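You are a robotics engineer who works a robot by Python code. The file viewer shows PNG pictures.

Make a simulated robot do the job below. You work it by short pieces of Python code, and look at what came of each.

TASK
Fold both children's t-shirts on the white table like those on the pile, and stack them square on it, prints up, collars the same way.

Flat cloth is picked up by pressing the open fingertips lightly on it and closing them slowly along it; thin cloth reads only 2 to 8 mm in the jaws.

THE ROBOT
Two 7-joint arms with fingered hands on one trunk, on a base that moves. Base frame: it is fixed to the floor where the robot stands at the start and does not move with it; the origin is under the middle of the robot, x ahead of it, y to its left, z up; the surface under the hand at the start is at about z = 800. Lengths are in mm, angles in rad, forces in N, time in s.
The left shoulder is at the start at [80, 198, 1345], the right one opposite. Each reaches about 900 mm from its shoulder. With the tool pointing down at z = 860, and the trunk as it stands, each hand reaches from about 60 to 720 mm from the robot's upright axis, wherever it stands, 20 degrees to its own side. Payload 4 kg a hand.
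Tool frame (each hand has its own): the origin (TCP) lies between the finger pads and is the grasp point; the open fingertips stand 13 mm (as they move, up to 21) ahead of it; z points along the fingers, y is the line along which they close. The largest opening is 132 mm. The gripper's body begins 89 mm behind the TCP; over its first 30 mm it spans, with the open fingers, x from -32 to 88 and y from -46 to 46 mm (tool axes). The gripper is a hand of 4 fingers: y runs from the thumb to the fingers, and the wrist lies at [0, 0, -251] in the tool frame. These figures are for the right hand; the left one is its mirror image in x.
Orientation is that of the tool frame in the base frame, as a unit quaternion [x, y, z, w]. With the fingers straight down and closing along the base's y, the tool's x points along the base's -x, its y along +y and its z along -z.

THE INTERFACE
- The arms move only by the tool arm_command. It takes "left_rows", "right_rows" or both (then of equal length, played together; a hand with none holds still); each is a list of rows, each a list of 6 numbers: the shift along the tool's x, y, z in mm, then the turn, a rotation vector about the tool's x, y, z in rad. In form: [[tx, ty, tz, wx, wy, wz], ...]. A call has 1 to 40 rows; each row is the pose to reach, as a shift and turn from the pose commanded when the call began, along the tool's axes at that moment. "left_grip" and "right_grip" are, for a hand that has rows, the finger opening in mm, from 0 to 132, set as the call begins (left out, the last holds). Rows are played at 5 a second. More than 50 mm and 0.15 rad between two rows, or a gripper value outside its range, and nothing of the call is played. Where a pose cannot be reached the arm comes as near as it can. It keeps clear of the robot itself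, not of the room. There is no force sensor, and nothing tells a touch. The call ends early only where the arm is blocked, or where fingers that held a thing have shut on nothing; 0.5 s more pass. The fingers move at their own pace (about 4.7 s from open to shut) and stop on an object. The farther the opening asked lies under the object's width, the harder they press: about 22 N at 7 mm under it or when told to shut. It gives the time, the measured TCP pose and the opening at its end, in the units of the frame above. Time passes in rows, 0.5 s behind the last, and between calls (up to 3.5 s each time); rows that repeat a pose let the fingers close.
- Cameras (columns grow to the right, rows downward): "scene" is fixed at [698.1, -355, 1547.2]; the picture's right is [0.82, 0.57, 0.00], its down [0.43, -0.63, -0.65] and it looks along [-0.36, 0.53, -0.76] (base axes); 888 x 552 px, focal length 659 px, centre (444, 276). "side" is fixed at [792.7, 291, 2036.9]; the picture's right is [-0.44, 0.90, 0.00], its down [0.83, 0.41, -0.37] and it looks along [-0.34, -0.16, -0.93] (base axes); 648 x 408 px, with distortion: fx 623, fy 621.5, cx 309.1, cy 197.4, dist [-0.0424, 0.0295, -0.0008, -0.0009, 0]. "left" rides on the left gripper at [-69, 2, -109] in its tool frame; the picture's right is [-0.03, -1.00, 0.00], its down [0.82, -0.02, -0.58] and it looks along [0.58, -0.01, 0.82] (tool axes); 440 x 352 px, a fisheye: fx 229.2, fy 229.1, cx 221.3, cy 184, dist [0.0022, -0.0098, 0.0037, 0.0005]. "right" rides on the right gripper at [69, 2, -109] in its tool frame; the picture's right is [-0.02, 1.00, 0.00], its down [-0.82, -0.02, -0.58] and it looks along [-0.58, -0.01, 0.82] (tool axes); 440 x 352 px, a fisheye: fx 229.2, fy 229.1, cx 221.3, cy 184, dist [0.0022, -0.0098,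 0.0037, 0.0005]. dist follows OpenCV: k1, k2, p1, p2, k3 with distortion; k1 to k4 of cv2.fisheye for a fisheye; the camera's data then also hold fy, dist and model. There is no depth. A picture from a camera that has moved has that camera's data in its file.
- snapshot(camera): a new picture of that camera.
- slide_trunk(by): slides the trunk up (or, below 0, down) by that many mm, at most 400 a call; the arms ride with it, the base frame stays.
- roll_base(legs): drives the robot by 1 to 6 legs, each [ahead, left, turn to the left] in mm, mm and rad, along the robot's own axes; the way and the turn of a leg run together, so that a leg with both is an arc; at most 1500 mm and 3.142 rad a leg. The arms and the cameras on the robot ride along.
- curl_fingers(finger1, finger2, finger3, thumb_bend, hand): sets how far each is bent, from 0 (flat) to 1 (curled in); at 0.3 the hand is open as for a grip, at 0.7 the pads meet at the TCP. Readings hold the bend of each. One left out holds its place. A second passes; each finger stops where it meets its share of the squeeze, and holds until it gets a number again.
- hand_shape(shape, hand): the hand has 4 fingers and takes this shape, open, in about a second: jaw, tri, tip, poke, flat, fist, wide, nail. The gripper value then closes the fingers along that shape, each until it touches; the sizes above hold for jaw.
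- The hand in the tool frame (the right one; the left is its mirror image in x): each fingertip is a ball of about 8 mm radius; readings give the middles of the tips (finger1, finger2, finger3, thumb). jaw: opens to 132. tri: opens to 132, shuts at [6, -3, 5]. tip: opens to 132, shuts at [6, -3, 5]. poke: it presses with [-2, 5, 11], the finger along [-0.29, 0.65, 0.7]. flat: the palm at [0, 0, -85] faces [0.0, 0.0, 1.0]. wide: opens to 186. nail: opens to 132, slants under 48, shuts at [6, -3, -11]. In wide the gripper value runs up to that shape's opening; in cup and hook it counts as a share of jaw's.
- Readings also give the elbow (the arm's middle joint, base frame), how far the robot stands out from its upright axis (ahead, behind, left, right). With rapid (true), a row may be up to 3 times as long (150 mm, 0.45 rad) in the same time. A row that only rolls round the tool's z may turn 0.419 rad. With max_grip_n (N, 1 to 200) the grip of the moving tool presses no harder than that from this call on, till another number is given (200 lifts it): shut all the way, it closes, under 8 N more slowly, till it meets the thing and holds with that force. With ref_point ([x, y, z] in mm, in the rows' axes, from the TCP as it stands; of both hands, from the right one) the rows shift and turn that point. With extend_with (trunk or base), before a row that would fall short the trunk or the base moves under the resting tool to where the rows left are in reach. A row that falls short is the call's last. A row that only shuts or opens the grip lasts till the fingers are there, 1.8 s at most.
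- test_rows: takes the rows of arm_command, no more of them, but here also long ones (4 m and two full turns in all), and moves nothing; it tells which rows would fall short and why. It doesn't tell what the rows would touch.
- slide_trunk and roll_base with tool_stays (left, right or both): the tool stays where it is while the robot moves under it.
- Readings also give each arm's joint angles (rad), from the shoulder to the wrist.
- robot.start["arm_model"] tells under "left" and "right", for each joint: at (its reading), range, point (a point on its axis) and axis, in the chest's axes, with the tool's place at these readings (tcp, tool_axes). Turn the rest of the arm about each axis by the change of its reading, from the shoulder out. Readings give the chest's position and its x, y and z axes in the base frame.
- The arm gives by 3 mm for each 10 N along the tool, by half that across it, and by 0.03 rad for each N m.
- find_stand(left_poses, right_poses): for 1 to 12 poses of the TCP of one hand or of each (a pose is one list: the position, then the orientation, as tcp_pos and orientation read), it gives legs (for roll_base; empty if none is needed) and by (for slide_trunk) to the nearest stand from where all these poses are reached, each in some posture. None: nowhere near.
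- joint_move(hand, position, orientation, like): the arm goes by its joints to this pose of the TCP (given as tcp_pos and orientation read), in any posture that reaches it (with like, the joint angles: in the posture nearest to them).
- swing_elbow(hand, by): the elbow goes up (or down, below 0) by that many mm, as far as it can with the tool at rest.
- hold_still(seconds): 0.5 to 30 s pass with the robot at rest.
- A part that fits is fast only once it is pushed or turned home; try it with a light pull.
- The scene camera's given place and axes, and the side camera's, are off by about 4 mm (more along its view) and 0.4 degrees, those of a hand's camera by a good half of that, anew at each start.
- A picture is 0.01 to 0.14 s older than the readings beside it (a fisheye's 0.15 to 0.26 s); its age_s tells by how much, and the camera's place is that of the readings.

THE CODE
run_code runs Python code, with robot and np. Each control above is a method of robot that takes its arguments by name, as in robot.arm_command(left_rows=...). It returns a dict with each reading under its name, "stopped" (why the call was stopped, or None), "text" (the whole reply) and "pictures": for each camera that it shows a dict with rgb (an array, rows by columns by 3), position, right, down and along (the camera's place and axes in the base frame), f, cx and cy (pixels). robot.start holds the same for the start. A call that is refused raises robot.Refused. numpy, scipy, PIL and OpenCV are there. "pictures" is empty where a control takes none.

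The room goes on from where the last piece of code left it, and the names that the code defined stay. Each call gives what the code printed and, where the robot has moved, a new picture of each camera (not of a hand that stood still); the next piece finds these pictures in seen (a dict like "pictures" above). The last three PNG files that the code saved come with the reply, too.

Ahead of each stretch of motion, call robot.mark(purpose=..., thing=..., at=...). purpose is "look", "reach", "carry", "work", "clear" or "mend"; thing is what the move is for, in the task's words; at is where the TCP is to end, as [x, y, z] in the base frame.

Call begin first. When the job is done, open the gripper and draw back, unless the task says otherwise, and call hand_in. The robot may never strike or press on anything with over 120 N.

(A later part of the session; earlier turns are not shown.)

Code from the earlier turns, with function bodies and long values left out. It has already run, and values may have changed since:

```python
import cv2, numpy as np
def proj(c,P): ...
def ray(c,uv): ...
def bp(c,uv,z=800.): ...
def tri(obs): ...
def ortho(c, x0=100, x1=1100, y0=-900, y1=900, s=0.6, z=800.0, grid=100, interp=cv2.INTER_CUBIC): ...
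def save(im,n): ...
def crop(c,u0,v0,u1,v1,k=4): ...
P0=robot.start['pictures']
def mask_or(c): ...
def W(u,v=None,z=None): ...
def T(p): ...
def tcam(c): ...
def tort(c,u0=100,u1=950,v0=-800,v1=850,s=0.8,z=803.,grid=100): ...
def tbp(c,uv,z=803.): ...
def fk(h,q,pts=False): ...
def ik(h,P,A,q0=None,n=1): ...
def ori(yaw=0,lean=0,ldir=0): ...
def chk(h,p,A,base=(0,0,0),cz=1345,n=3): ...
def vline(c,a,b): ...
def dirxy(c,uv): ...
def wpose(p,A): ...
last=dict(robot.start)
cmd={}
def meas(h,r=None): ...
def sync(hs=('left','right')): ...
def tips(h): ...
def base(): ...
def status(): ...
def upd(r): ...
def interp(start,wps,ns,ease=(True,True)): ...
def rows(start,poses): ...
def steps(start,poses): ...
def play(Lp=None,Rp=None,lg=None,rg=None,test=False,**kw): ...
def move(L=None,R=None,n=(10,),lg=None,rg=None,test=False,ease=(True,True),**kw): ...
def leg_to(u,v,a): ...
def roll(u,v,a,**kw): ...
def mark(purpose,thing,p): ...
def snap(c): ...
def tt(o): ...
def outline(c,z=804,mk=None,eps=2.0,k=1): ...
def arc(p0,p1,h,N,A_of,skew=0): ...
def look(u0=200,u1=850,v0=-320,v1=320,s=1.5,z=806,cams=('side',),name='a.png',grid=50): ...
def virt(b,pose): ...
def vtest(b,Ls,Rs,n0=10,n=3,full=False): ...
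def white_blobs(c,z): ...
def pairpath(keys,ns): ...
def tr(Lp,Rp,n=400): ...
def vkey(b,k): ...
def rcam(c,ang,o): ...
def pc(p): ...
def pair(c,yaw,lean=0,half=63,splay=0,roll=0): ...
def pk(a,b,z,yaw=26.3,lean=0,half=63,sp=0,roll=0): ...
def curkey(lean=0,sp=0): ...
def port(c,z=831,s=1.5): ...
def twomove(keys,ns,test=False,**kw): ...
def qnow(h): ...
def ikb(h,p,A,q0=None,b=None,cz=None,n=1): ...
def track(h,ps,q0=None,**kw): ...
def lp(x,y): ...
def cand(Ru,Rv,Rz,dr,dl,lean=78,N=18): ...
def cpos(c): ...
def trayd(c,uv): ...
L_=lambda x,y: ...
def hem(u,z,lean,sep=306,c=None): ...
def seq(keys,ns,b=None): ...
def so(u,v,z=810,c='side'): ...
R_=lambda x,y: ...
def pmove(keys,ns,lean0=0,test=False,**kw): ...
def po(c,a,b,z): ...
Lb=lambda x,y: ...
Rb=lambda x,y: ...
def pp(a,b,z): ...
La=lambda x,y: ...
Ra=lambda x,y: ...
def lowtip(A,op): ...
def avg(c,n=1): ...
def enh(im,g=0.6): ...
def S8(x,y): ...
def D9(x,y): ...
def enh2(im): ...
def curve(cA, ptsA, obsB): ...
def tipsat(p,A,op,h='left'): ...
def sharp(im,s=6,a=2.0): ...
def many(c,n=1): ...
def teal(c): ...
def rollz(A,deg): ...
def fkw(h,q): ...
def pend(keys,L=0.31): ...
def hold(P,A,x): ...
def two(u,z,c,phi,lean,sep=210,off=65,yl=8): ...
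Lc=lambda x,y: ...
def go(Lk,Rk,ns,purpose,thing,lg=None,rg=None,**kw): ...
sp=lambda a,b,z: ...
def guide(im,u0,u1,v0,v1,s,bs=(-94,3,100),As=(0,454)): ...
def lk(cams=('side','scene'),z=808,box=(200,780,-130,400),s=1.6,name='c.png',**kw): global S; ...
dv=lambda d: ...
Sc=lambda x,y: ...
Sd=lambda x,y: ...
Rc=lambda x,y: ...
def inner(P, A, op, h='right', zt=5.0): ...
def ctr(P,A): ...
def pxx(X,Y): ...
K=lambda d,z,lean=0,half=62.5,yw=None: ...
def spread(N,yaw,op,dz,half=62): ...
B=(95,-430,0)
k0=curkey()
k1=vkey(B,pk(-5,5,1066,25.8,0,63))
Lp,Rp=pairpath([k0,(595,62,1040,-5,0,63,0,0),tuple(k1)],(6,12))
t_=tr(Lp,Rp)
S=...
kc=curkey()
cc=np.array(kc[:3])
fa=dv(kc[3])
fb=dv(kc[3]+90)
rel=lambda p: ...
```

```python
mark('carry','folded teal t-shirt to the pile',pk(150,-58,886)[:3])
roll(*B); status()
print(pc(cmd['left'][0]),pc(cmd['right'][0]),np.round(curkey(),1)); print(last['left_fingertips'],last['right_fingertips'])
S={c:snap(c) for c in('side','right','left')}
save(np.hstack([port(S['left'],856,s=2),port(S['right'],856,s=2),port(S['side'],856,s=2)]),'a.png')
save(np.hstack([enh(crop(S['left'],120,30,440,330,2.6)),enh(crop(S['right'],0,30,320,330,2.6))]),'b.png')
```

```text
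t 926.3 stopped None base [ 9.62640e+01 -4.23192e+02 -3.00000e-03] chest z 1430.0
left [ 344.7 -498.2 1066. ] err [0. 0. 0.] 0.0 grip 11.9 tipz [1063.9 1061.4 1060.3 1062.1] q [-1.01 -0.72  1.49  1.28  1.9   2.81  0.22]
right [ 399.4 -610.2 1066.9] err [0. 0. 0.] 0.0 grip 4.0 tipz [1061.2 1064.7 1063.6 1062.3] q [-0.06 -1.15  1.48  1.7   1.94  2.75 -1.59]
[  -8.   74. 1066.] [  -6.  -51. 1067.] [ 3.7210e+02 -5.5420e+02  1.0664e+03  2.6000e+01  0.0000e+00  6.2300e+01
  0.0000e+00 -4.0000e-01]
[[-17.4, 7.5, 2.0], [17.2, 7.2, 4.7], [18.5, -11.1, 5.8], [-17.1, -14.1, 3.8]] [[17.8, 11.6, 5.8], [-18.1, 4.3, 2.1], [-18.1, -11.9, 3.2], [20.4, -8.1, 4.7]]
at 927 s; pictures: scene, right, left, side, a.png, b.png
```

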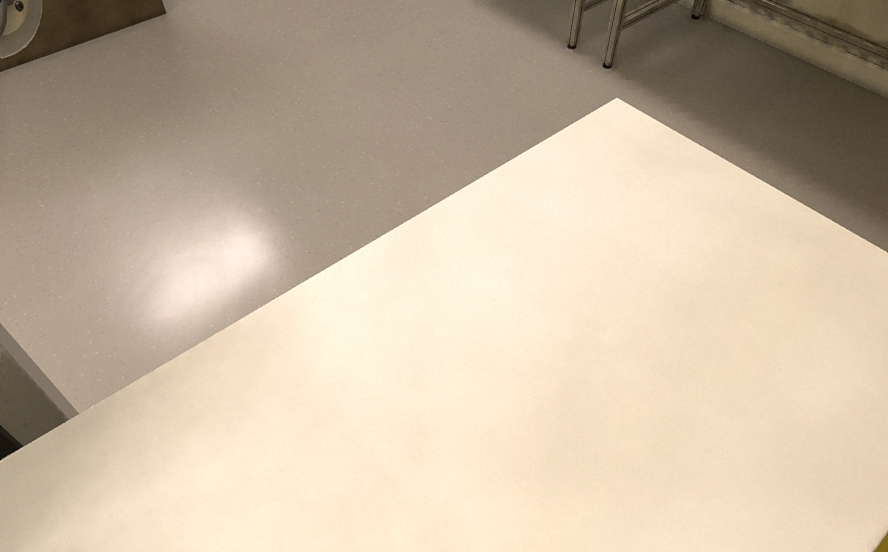

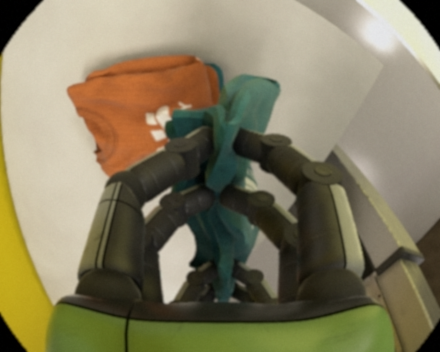

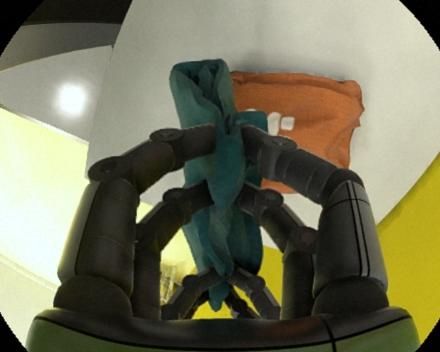

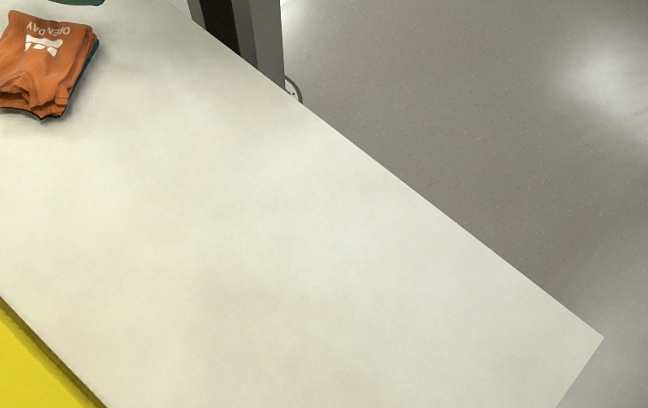

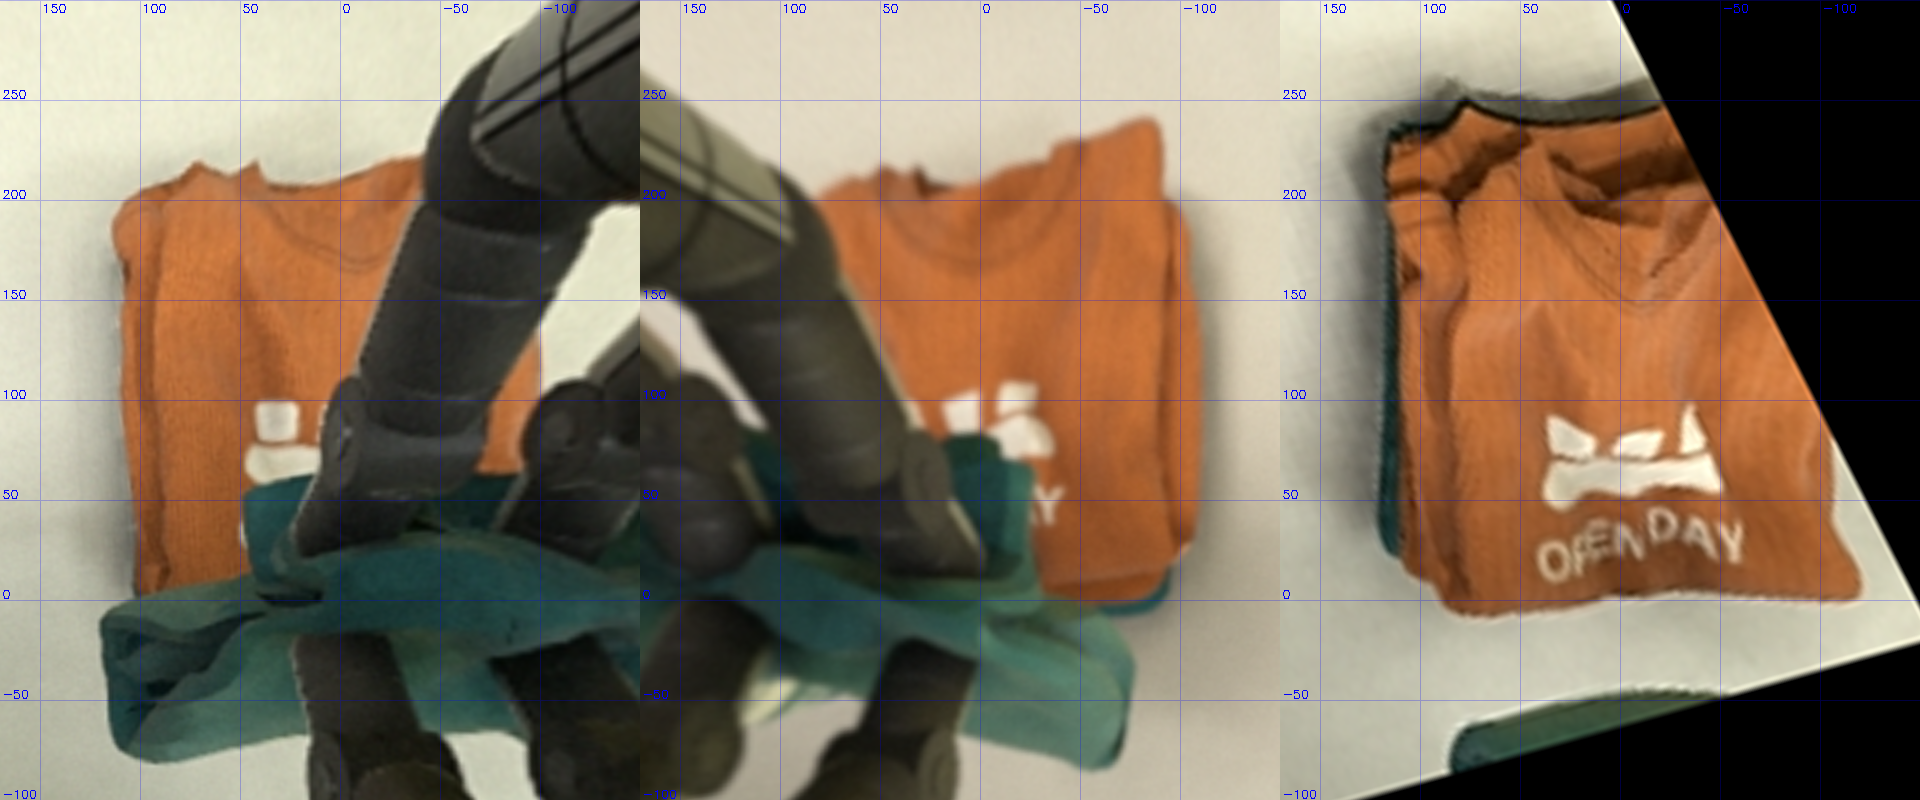

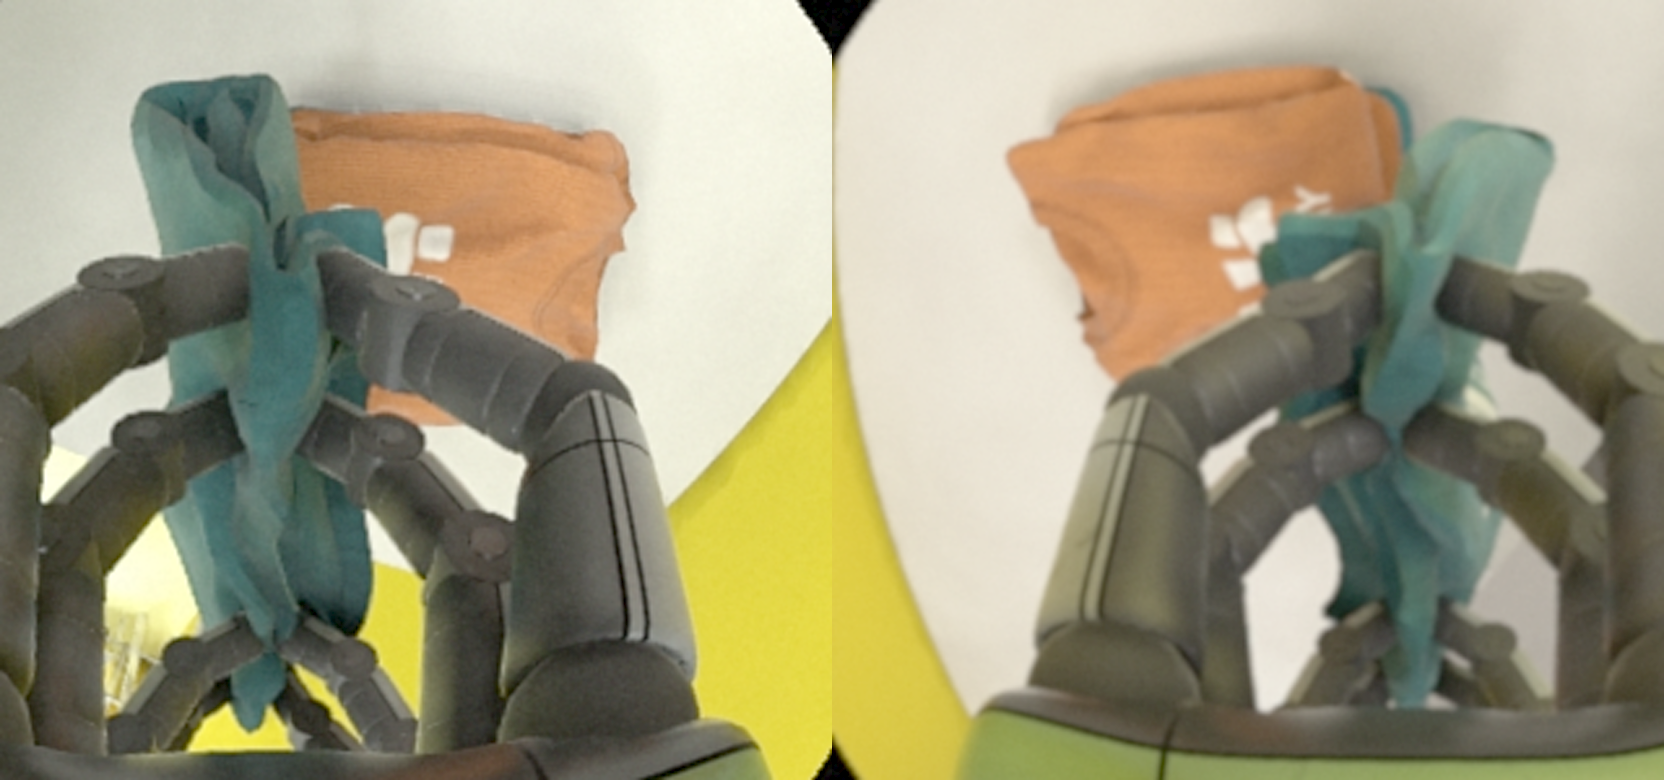

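```python
ks=[curkey(),pk(35,-1,1046,26,0,62.7),pk(40,-2,1012,26,0,62.7),pk(80,0,998,25.9,3,62.7),pk(118,2,962,25.8,5,62.7)]
Lp,Rp=pairpath(ks,(6,4,4,4)); t_=tr(Lp,Rp); print(t_)
if t_.startswith('every row'):
    play(Lp,Rp); status()
    S={c:snap(c) for c in('side','right','left')}
    save(np.hstack([port(S['left'],868,2),port(S['right'],868,2),port(S['side'],868,2)]),'a.png')
    save(np.hstack([enh(crop(S['left'],20,30,360,330,2.6)),enh(crop(S['right'],80,30,420,330,2.6))]),'b.png')
    print(pc(cpos(S['left'])),pc(cpos(S['right'])))
```

```text
every row is in reach
t 931.1 stopped None base [ 9.62440e+01 -4.23508e+02 -3.00000e-03] chest z 1430.6
left [ 462.7 -455.4  961.8] err [ 0.9 -1.6 -0.2] 0.004 grip 11.9 tipz [960.4 957.7 955.1 956.8] q [-0.62 -0.42  1.13  1.1   2.34  2.35  0.22]
right [ 516.5 -568.8  961.4] err [ 0.1 -2.  -0.6] 0.005 grip 4.0 tipz [956.6 959.7 957.2 956. ] q [-0.18 -0.39  1.01  1.24  2.11  2.52 -1.29]
[ 122.  132. 1070.] [ 127. -133. 1070.]
at 931 s; pictures: scene, right, left, side, a.png, b.png
```

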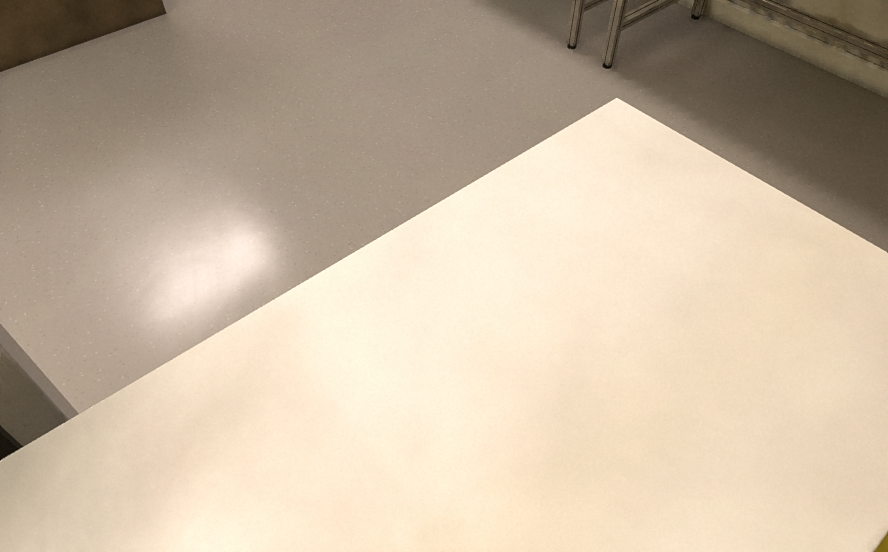

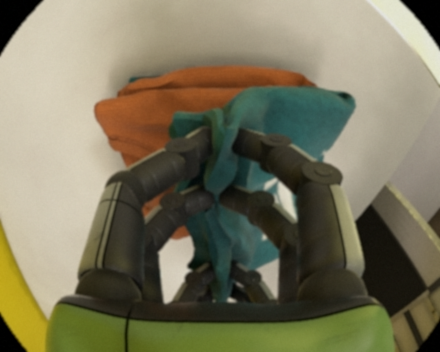

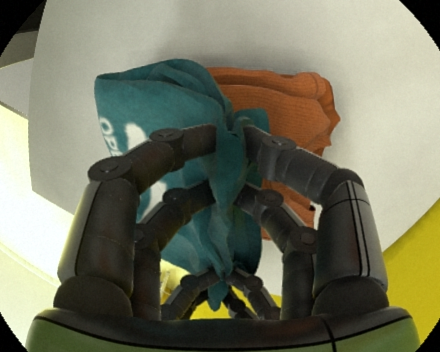

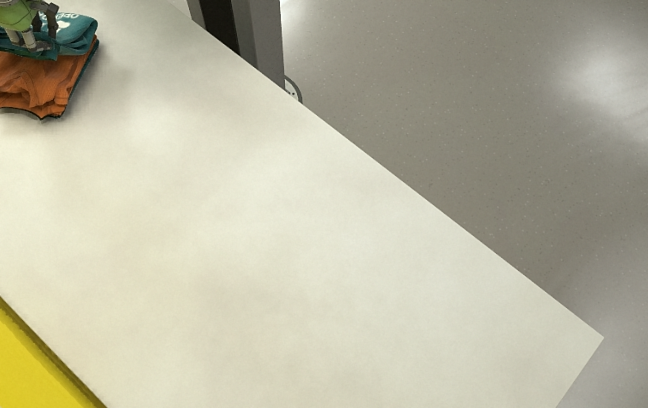

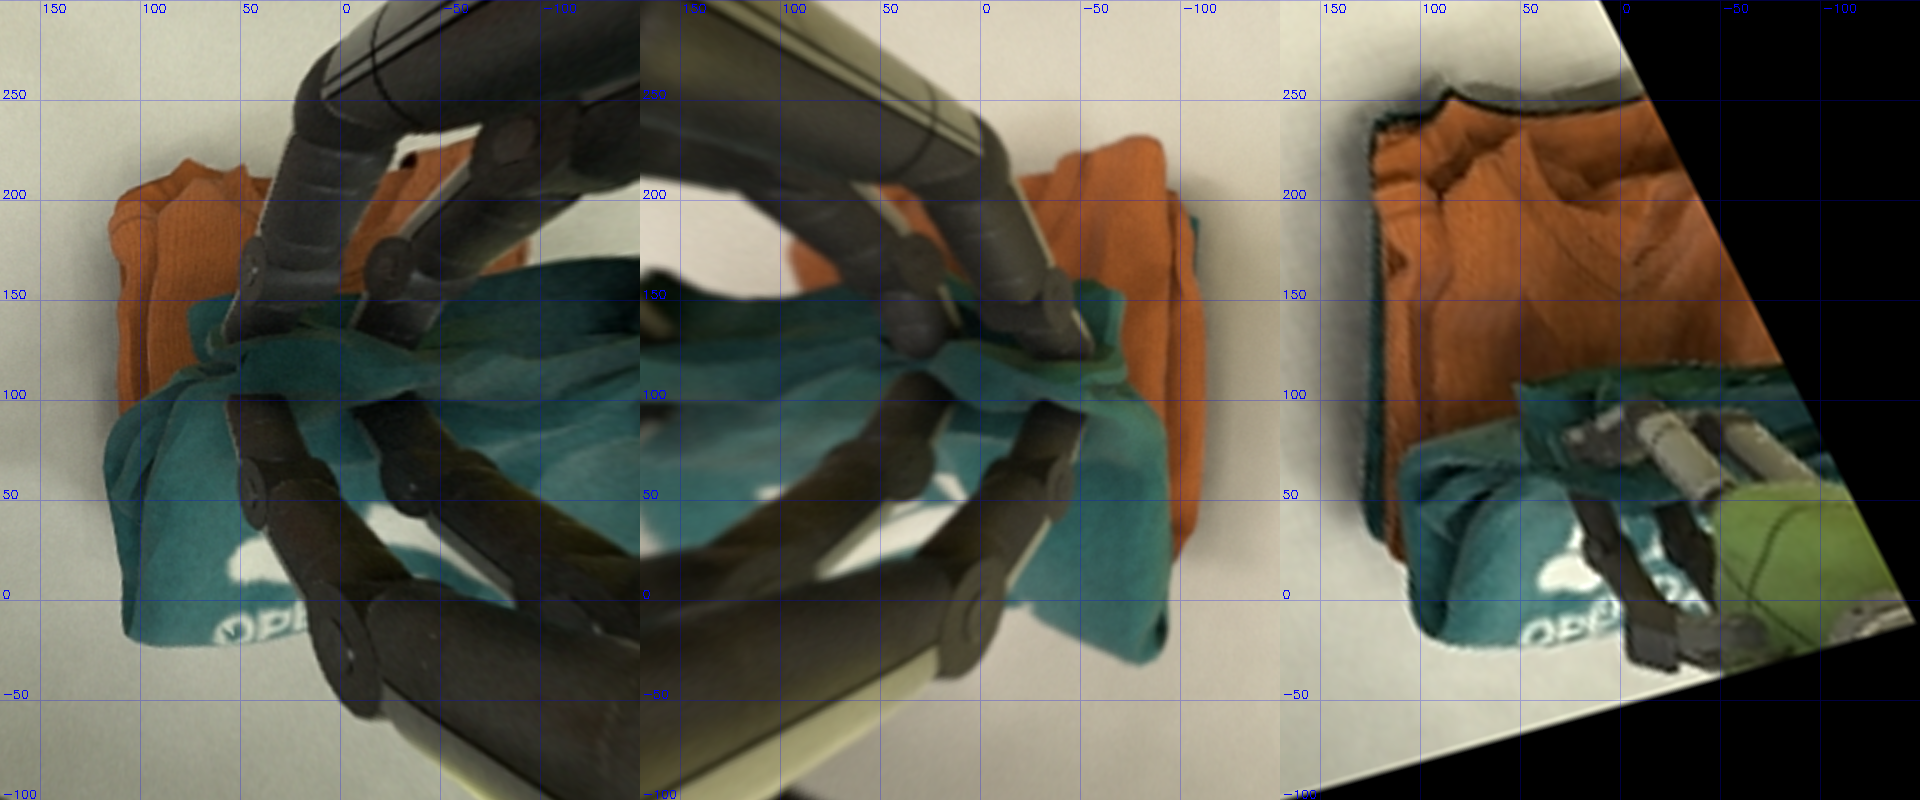

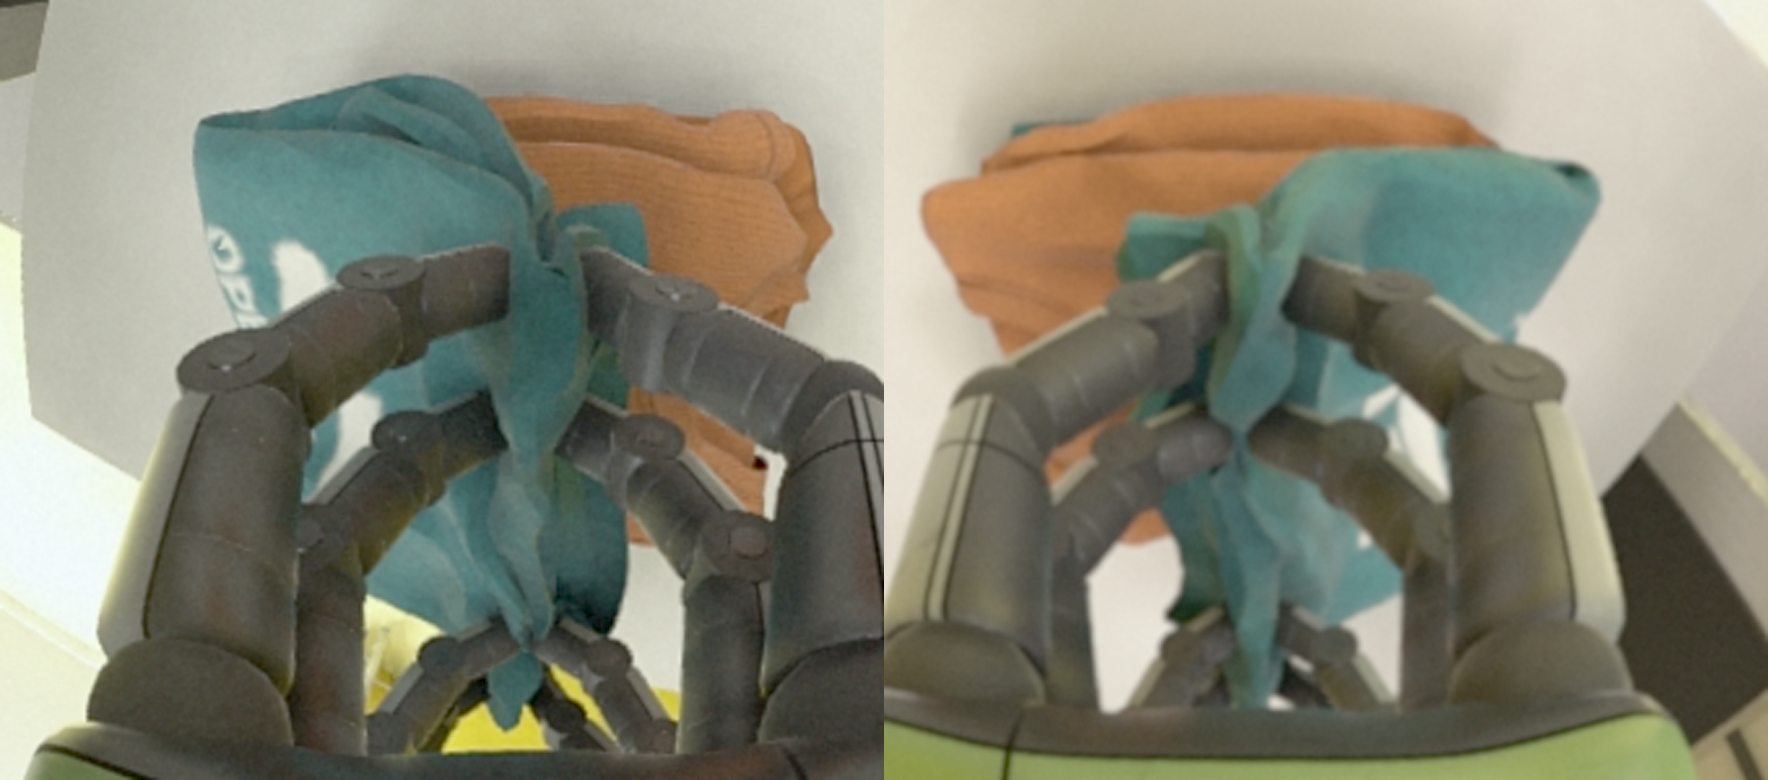

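```python
ks=[curkey(5),pk(141,4,928,25.8,5,62.7),pk(152,5,897,25.8,4,62.7)]
Lp,Rp=pairpath(ks,(4,4)); t_=tr(Lp,Rp); print(t_)
if t_.startswith('every row'):
    play(Lp,Rp); status()
    S={c:snap(c) for c in('side','right','left')}
    save(np.hstack([port(S['left'],872,2),port(S['right'],872,2),port(S['side'],872,2)]),'a.png')
    save(np.hstack([enh(crop(S['left'],0,30,360,330,2.6)),enh(crop(S['right'],80,30,440,330,2.6))]),'b.png')
    save(sharp(enh(crop(S['side'],0,0,130,130,7)),7,.6),'c.png')
    print(pc(cpos(S['left'])),pc(cpos(S['right'])))
```

```text
every row is in reach
t 934.0 stopped None base [ 9.62440e+01 -4.23508e+02 -3.00000e-03] chest z 1430.6
left [ 491.9 -438.2  897.5] err [ 0.6 -1.4  0.5] 0.002 grip 11.9 tipz [896.  893.3 891.  892.7] q [-0.55 -0.29  0.91  1.05  2.48  2.11  0.29]
right [ 546.7 -551.5  896.8] err [ 0.8 -1.8 -0.2] 0.005 grip 4.0 tipz [891.9 895.  892.7 891.5] q [-0.21 -0.18  0.72  1.18  2.33  2.23 -1.05]
[ 154.  135. 1005.] [ 160. -130. 1006.]
at 934 s; pictures: scene, right, left, side, a.png, b.png, c.png
```

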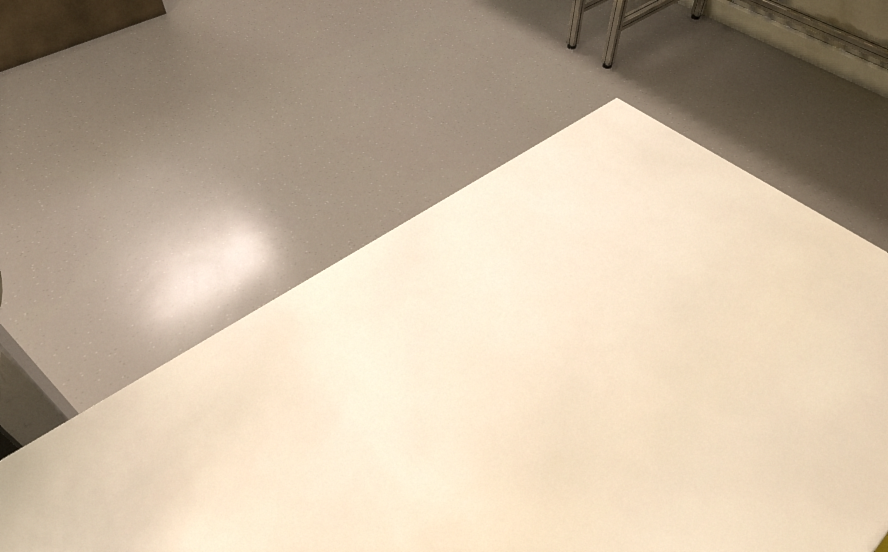

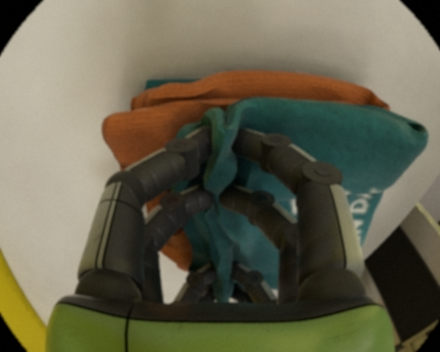

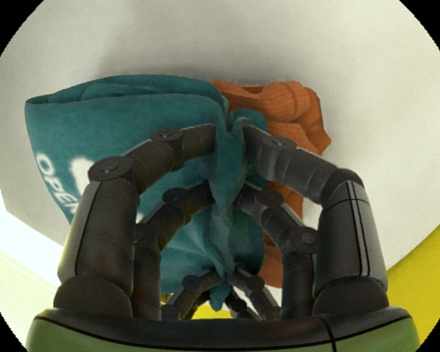

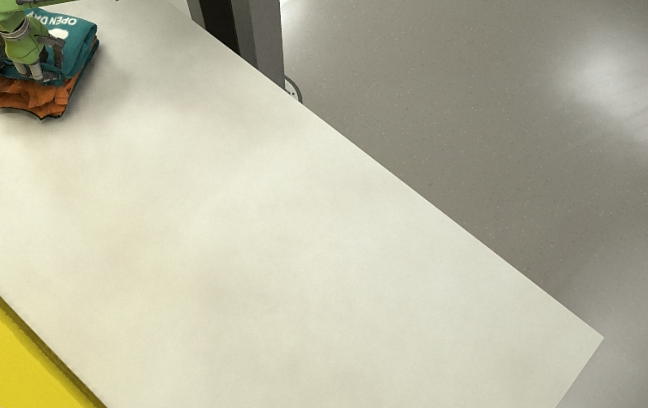

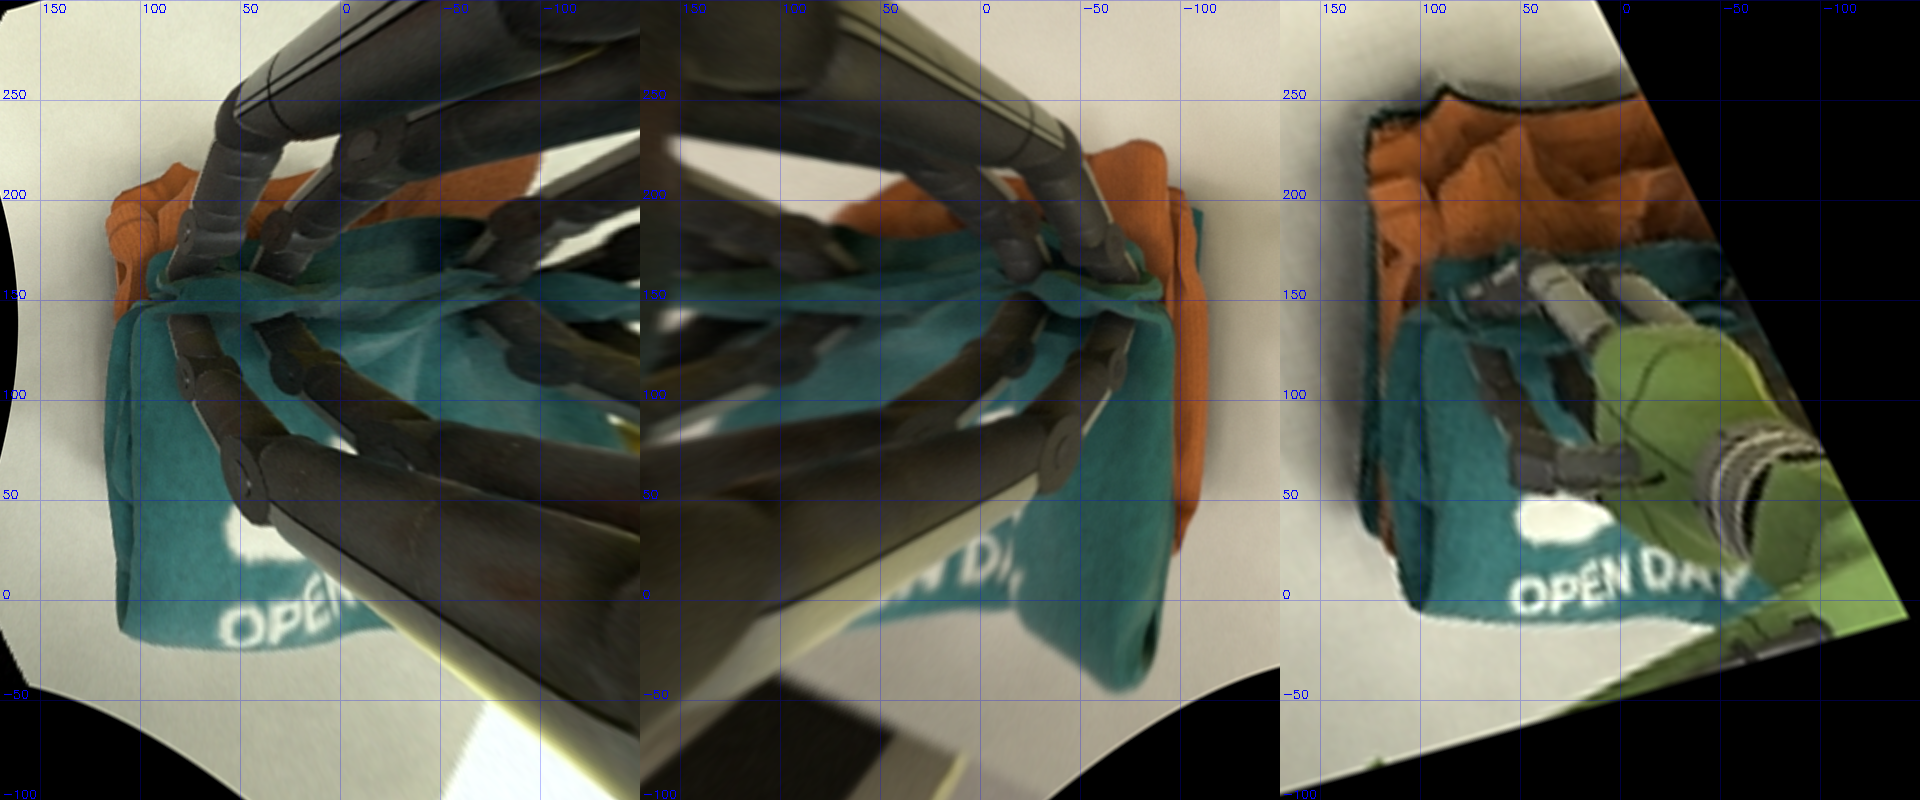

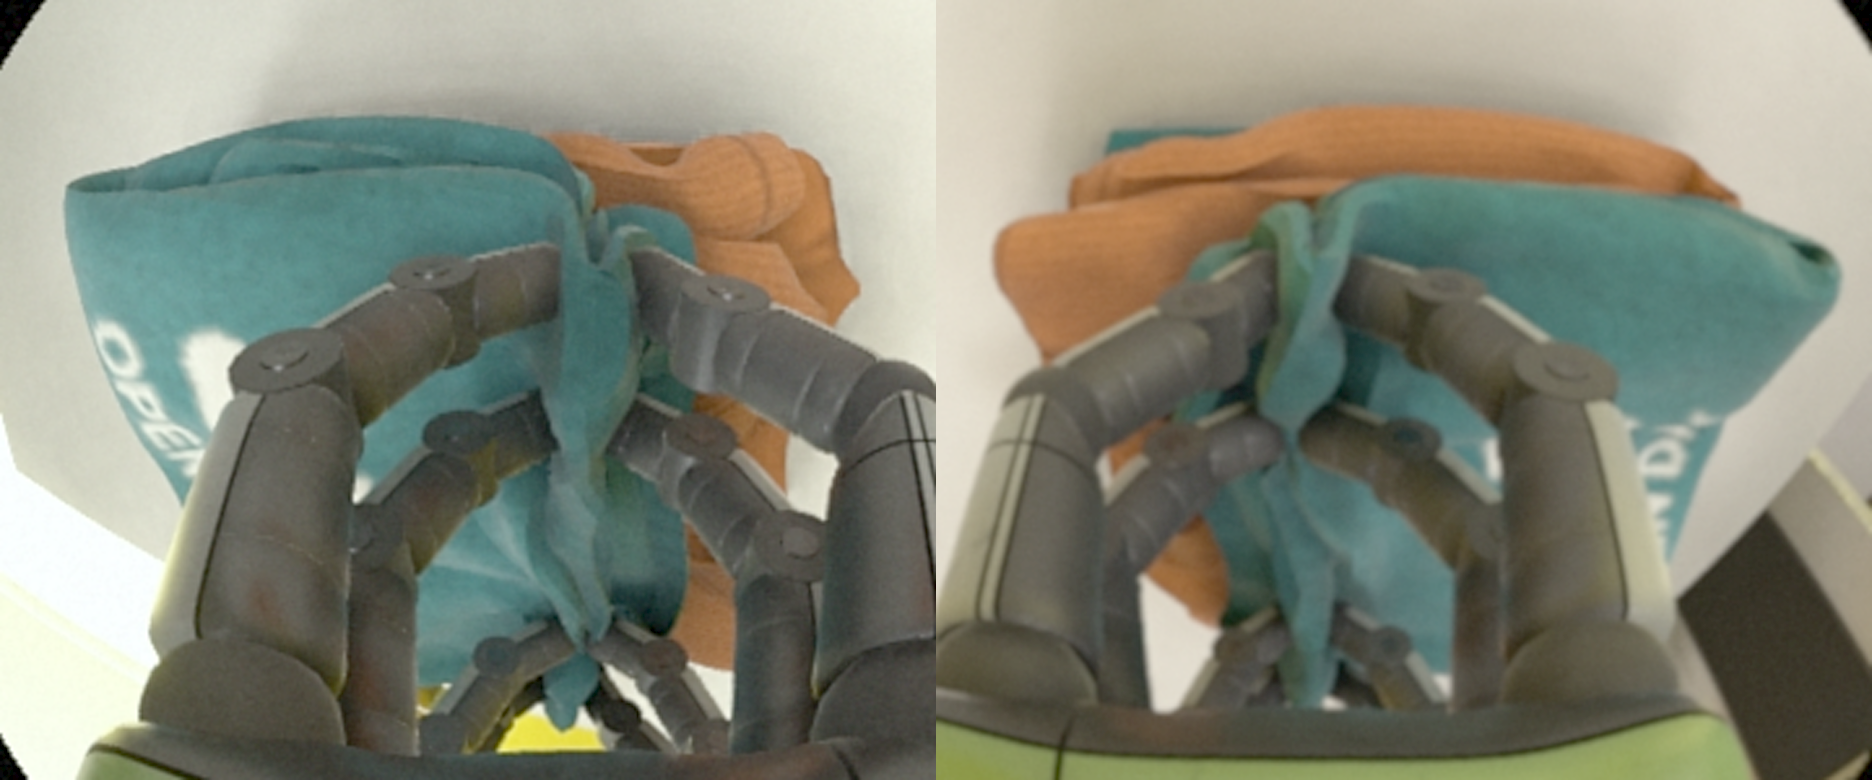

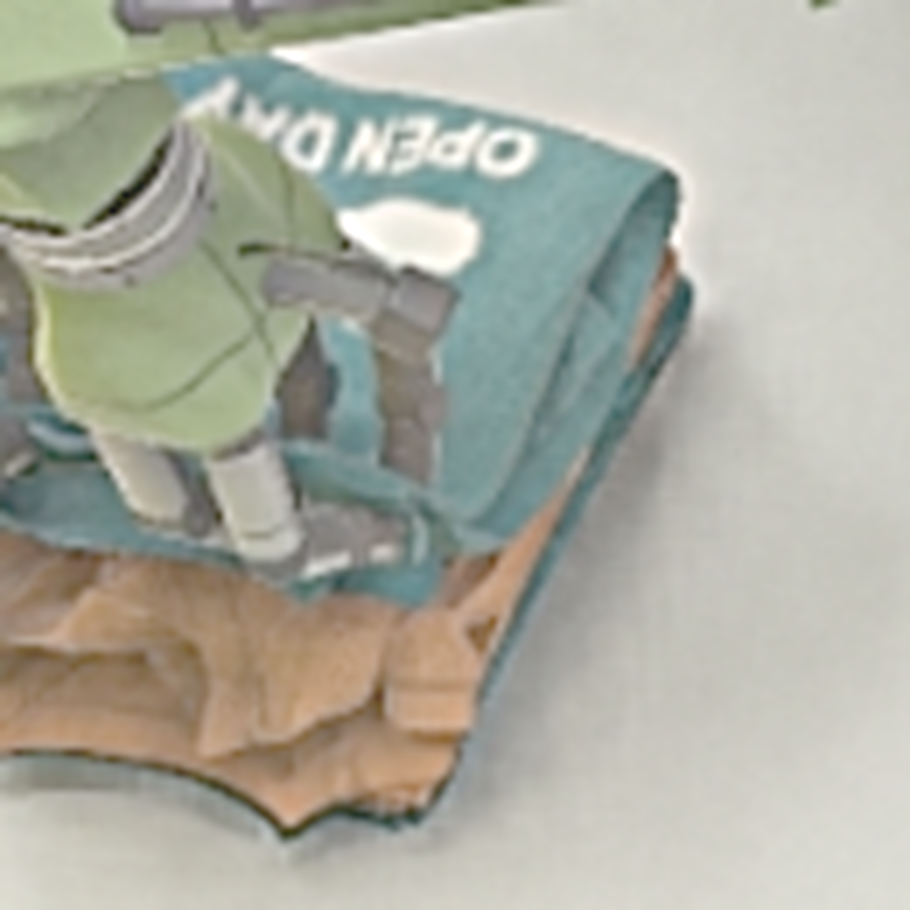

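```python
ks=[curkey(4),pk(153,5,888,25.8,4,63),pk(153,5,879,25.8,4,63)]
Lp,Rp=pairpath(ks,(2,3)); play(Lp,Rp); status()
S={c:snap(c) for c in('right','left')}
a_=np.hstack([crop(S['left'],90,50,370,320,3),crop(S['right'],70,50,350,320,3)])
ks=[pk(176,5,878.5,25.8,4,63)]*2
ps=[pair(k[:3],*k[3:]) for k in ks]
mark('clear','teal t-shirt on the pile, spread its collar end',ps[0][1][0])
move([p[0] for p in ps],[p[1] for p in ps],n=(8,2),lg=56,rg=54,ease=(False,True)); status()
S={c:snap(c) for c in('right','left','side')}
save(enh(np.vstack([a_,np.hstack([crop(S['left'],90,50,370,320,3),crop(S['right'],70,50,350,320,3)])])),'a.png')
save(sharp(enh(crop(S['side'],0,0,130,130,7)),7,.6),'c.png')
```

```text
t 939.1 stopped None base [ 9.62440e+01 -4.23508e+02 -3.00000e-03] chest z 1430.7
left [ 492.8 -438.2  881.4] err [ 0.6 -2.1  2.4] 0.004 grip 11.9 tipz [879.9 877.2 874.9 876.6] q [-0.55 -0.26  0.86  1.03  2.51  2.05  0.31]
right [ 547.7 -550.8  880. ] err [ 0.7 -1.3  1. ] 0.005 grip 4.0 tipz [875.1 878.2 875.9 874.7] q [-0.21 -0.15  0.66  1.16  2.37  2.16 -1.  ]
t 941.8 stopped None base [ 9.62440e+01 -4.23508e+02 -3.00000e-03] chest z 1430.6
left [ 513.2 -428.   878.8] err [ 0.2 -1.6  0.3] 0.003 grip 55.4 tipz [875.8 875.7 869.6 871. ] q [-0.5  -0.2   0.84  0.98  2.52  2.04  0.28]
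right [ 568.4 -541.9  878.3] err [ 0.6 -2.1 -0.2] 0.005 grip 57.4 tipz [874.8 874.9 870.3 871.1] q [-0.22 -0.06  0.62  1.09  2.39  2.13 -0.97]
at 942 s; pictures: scene, right, left, side, a.png, c.png
```

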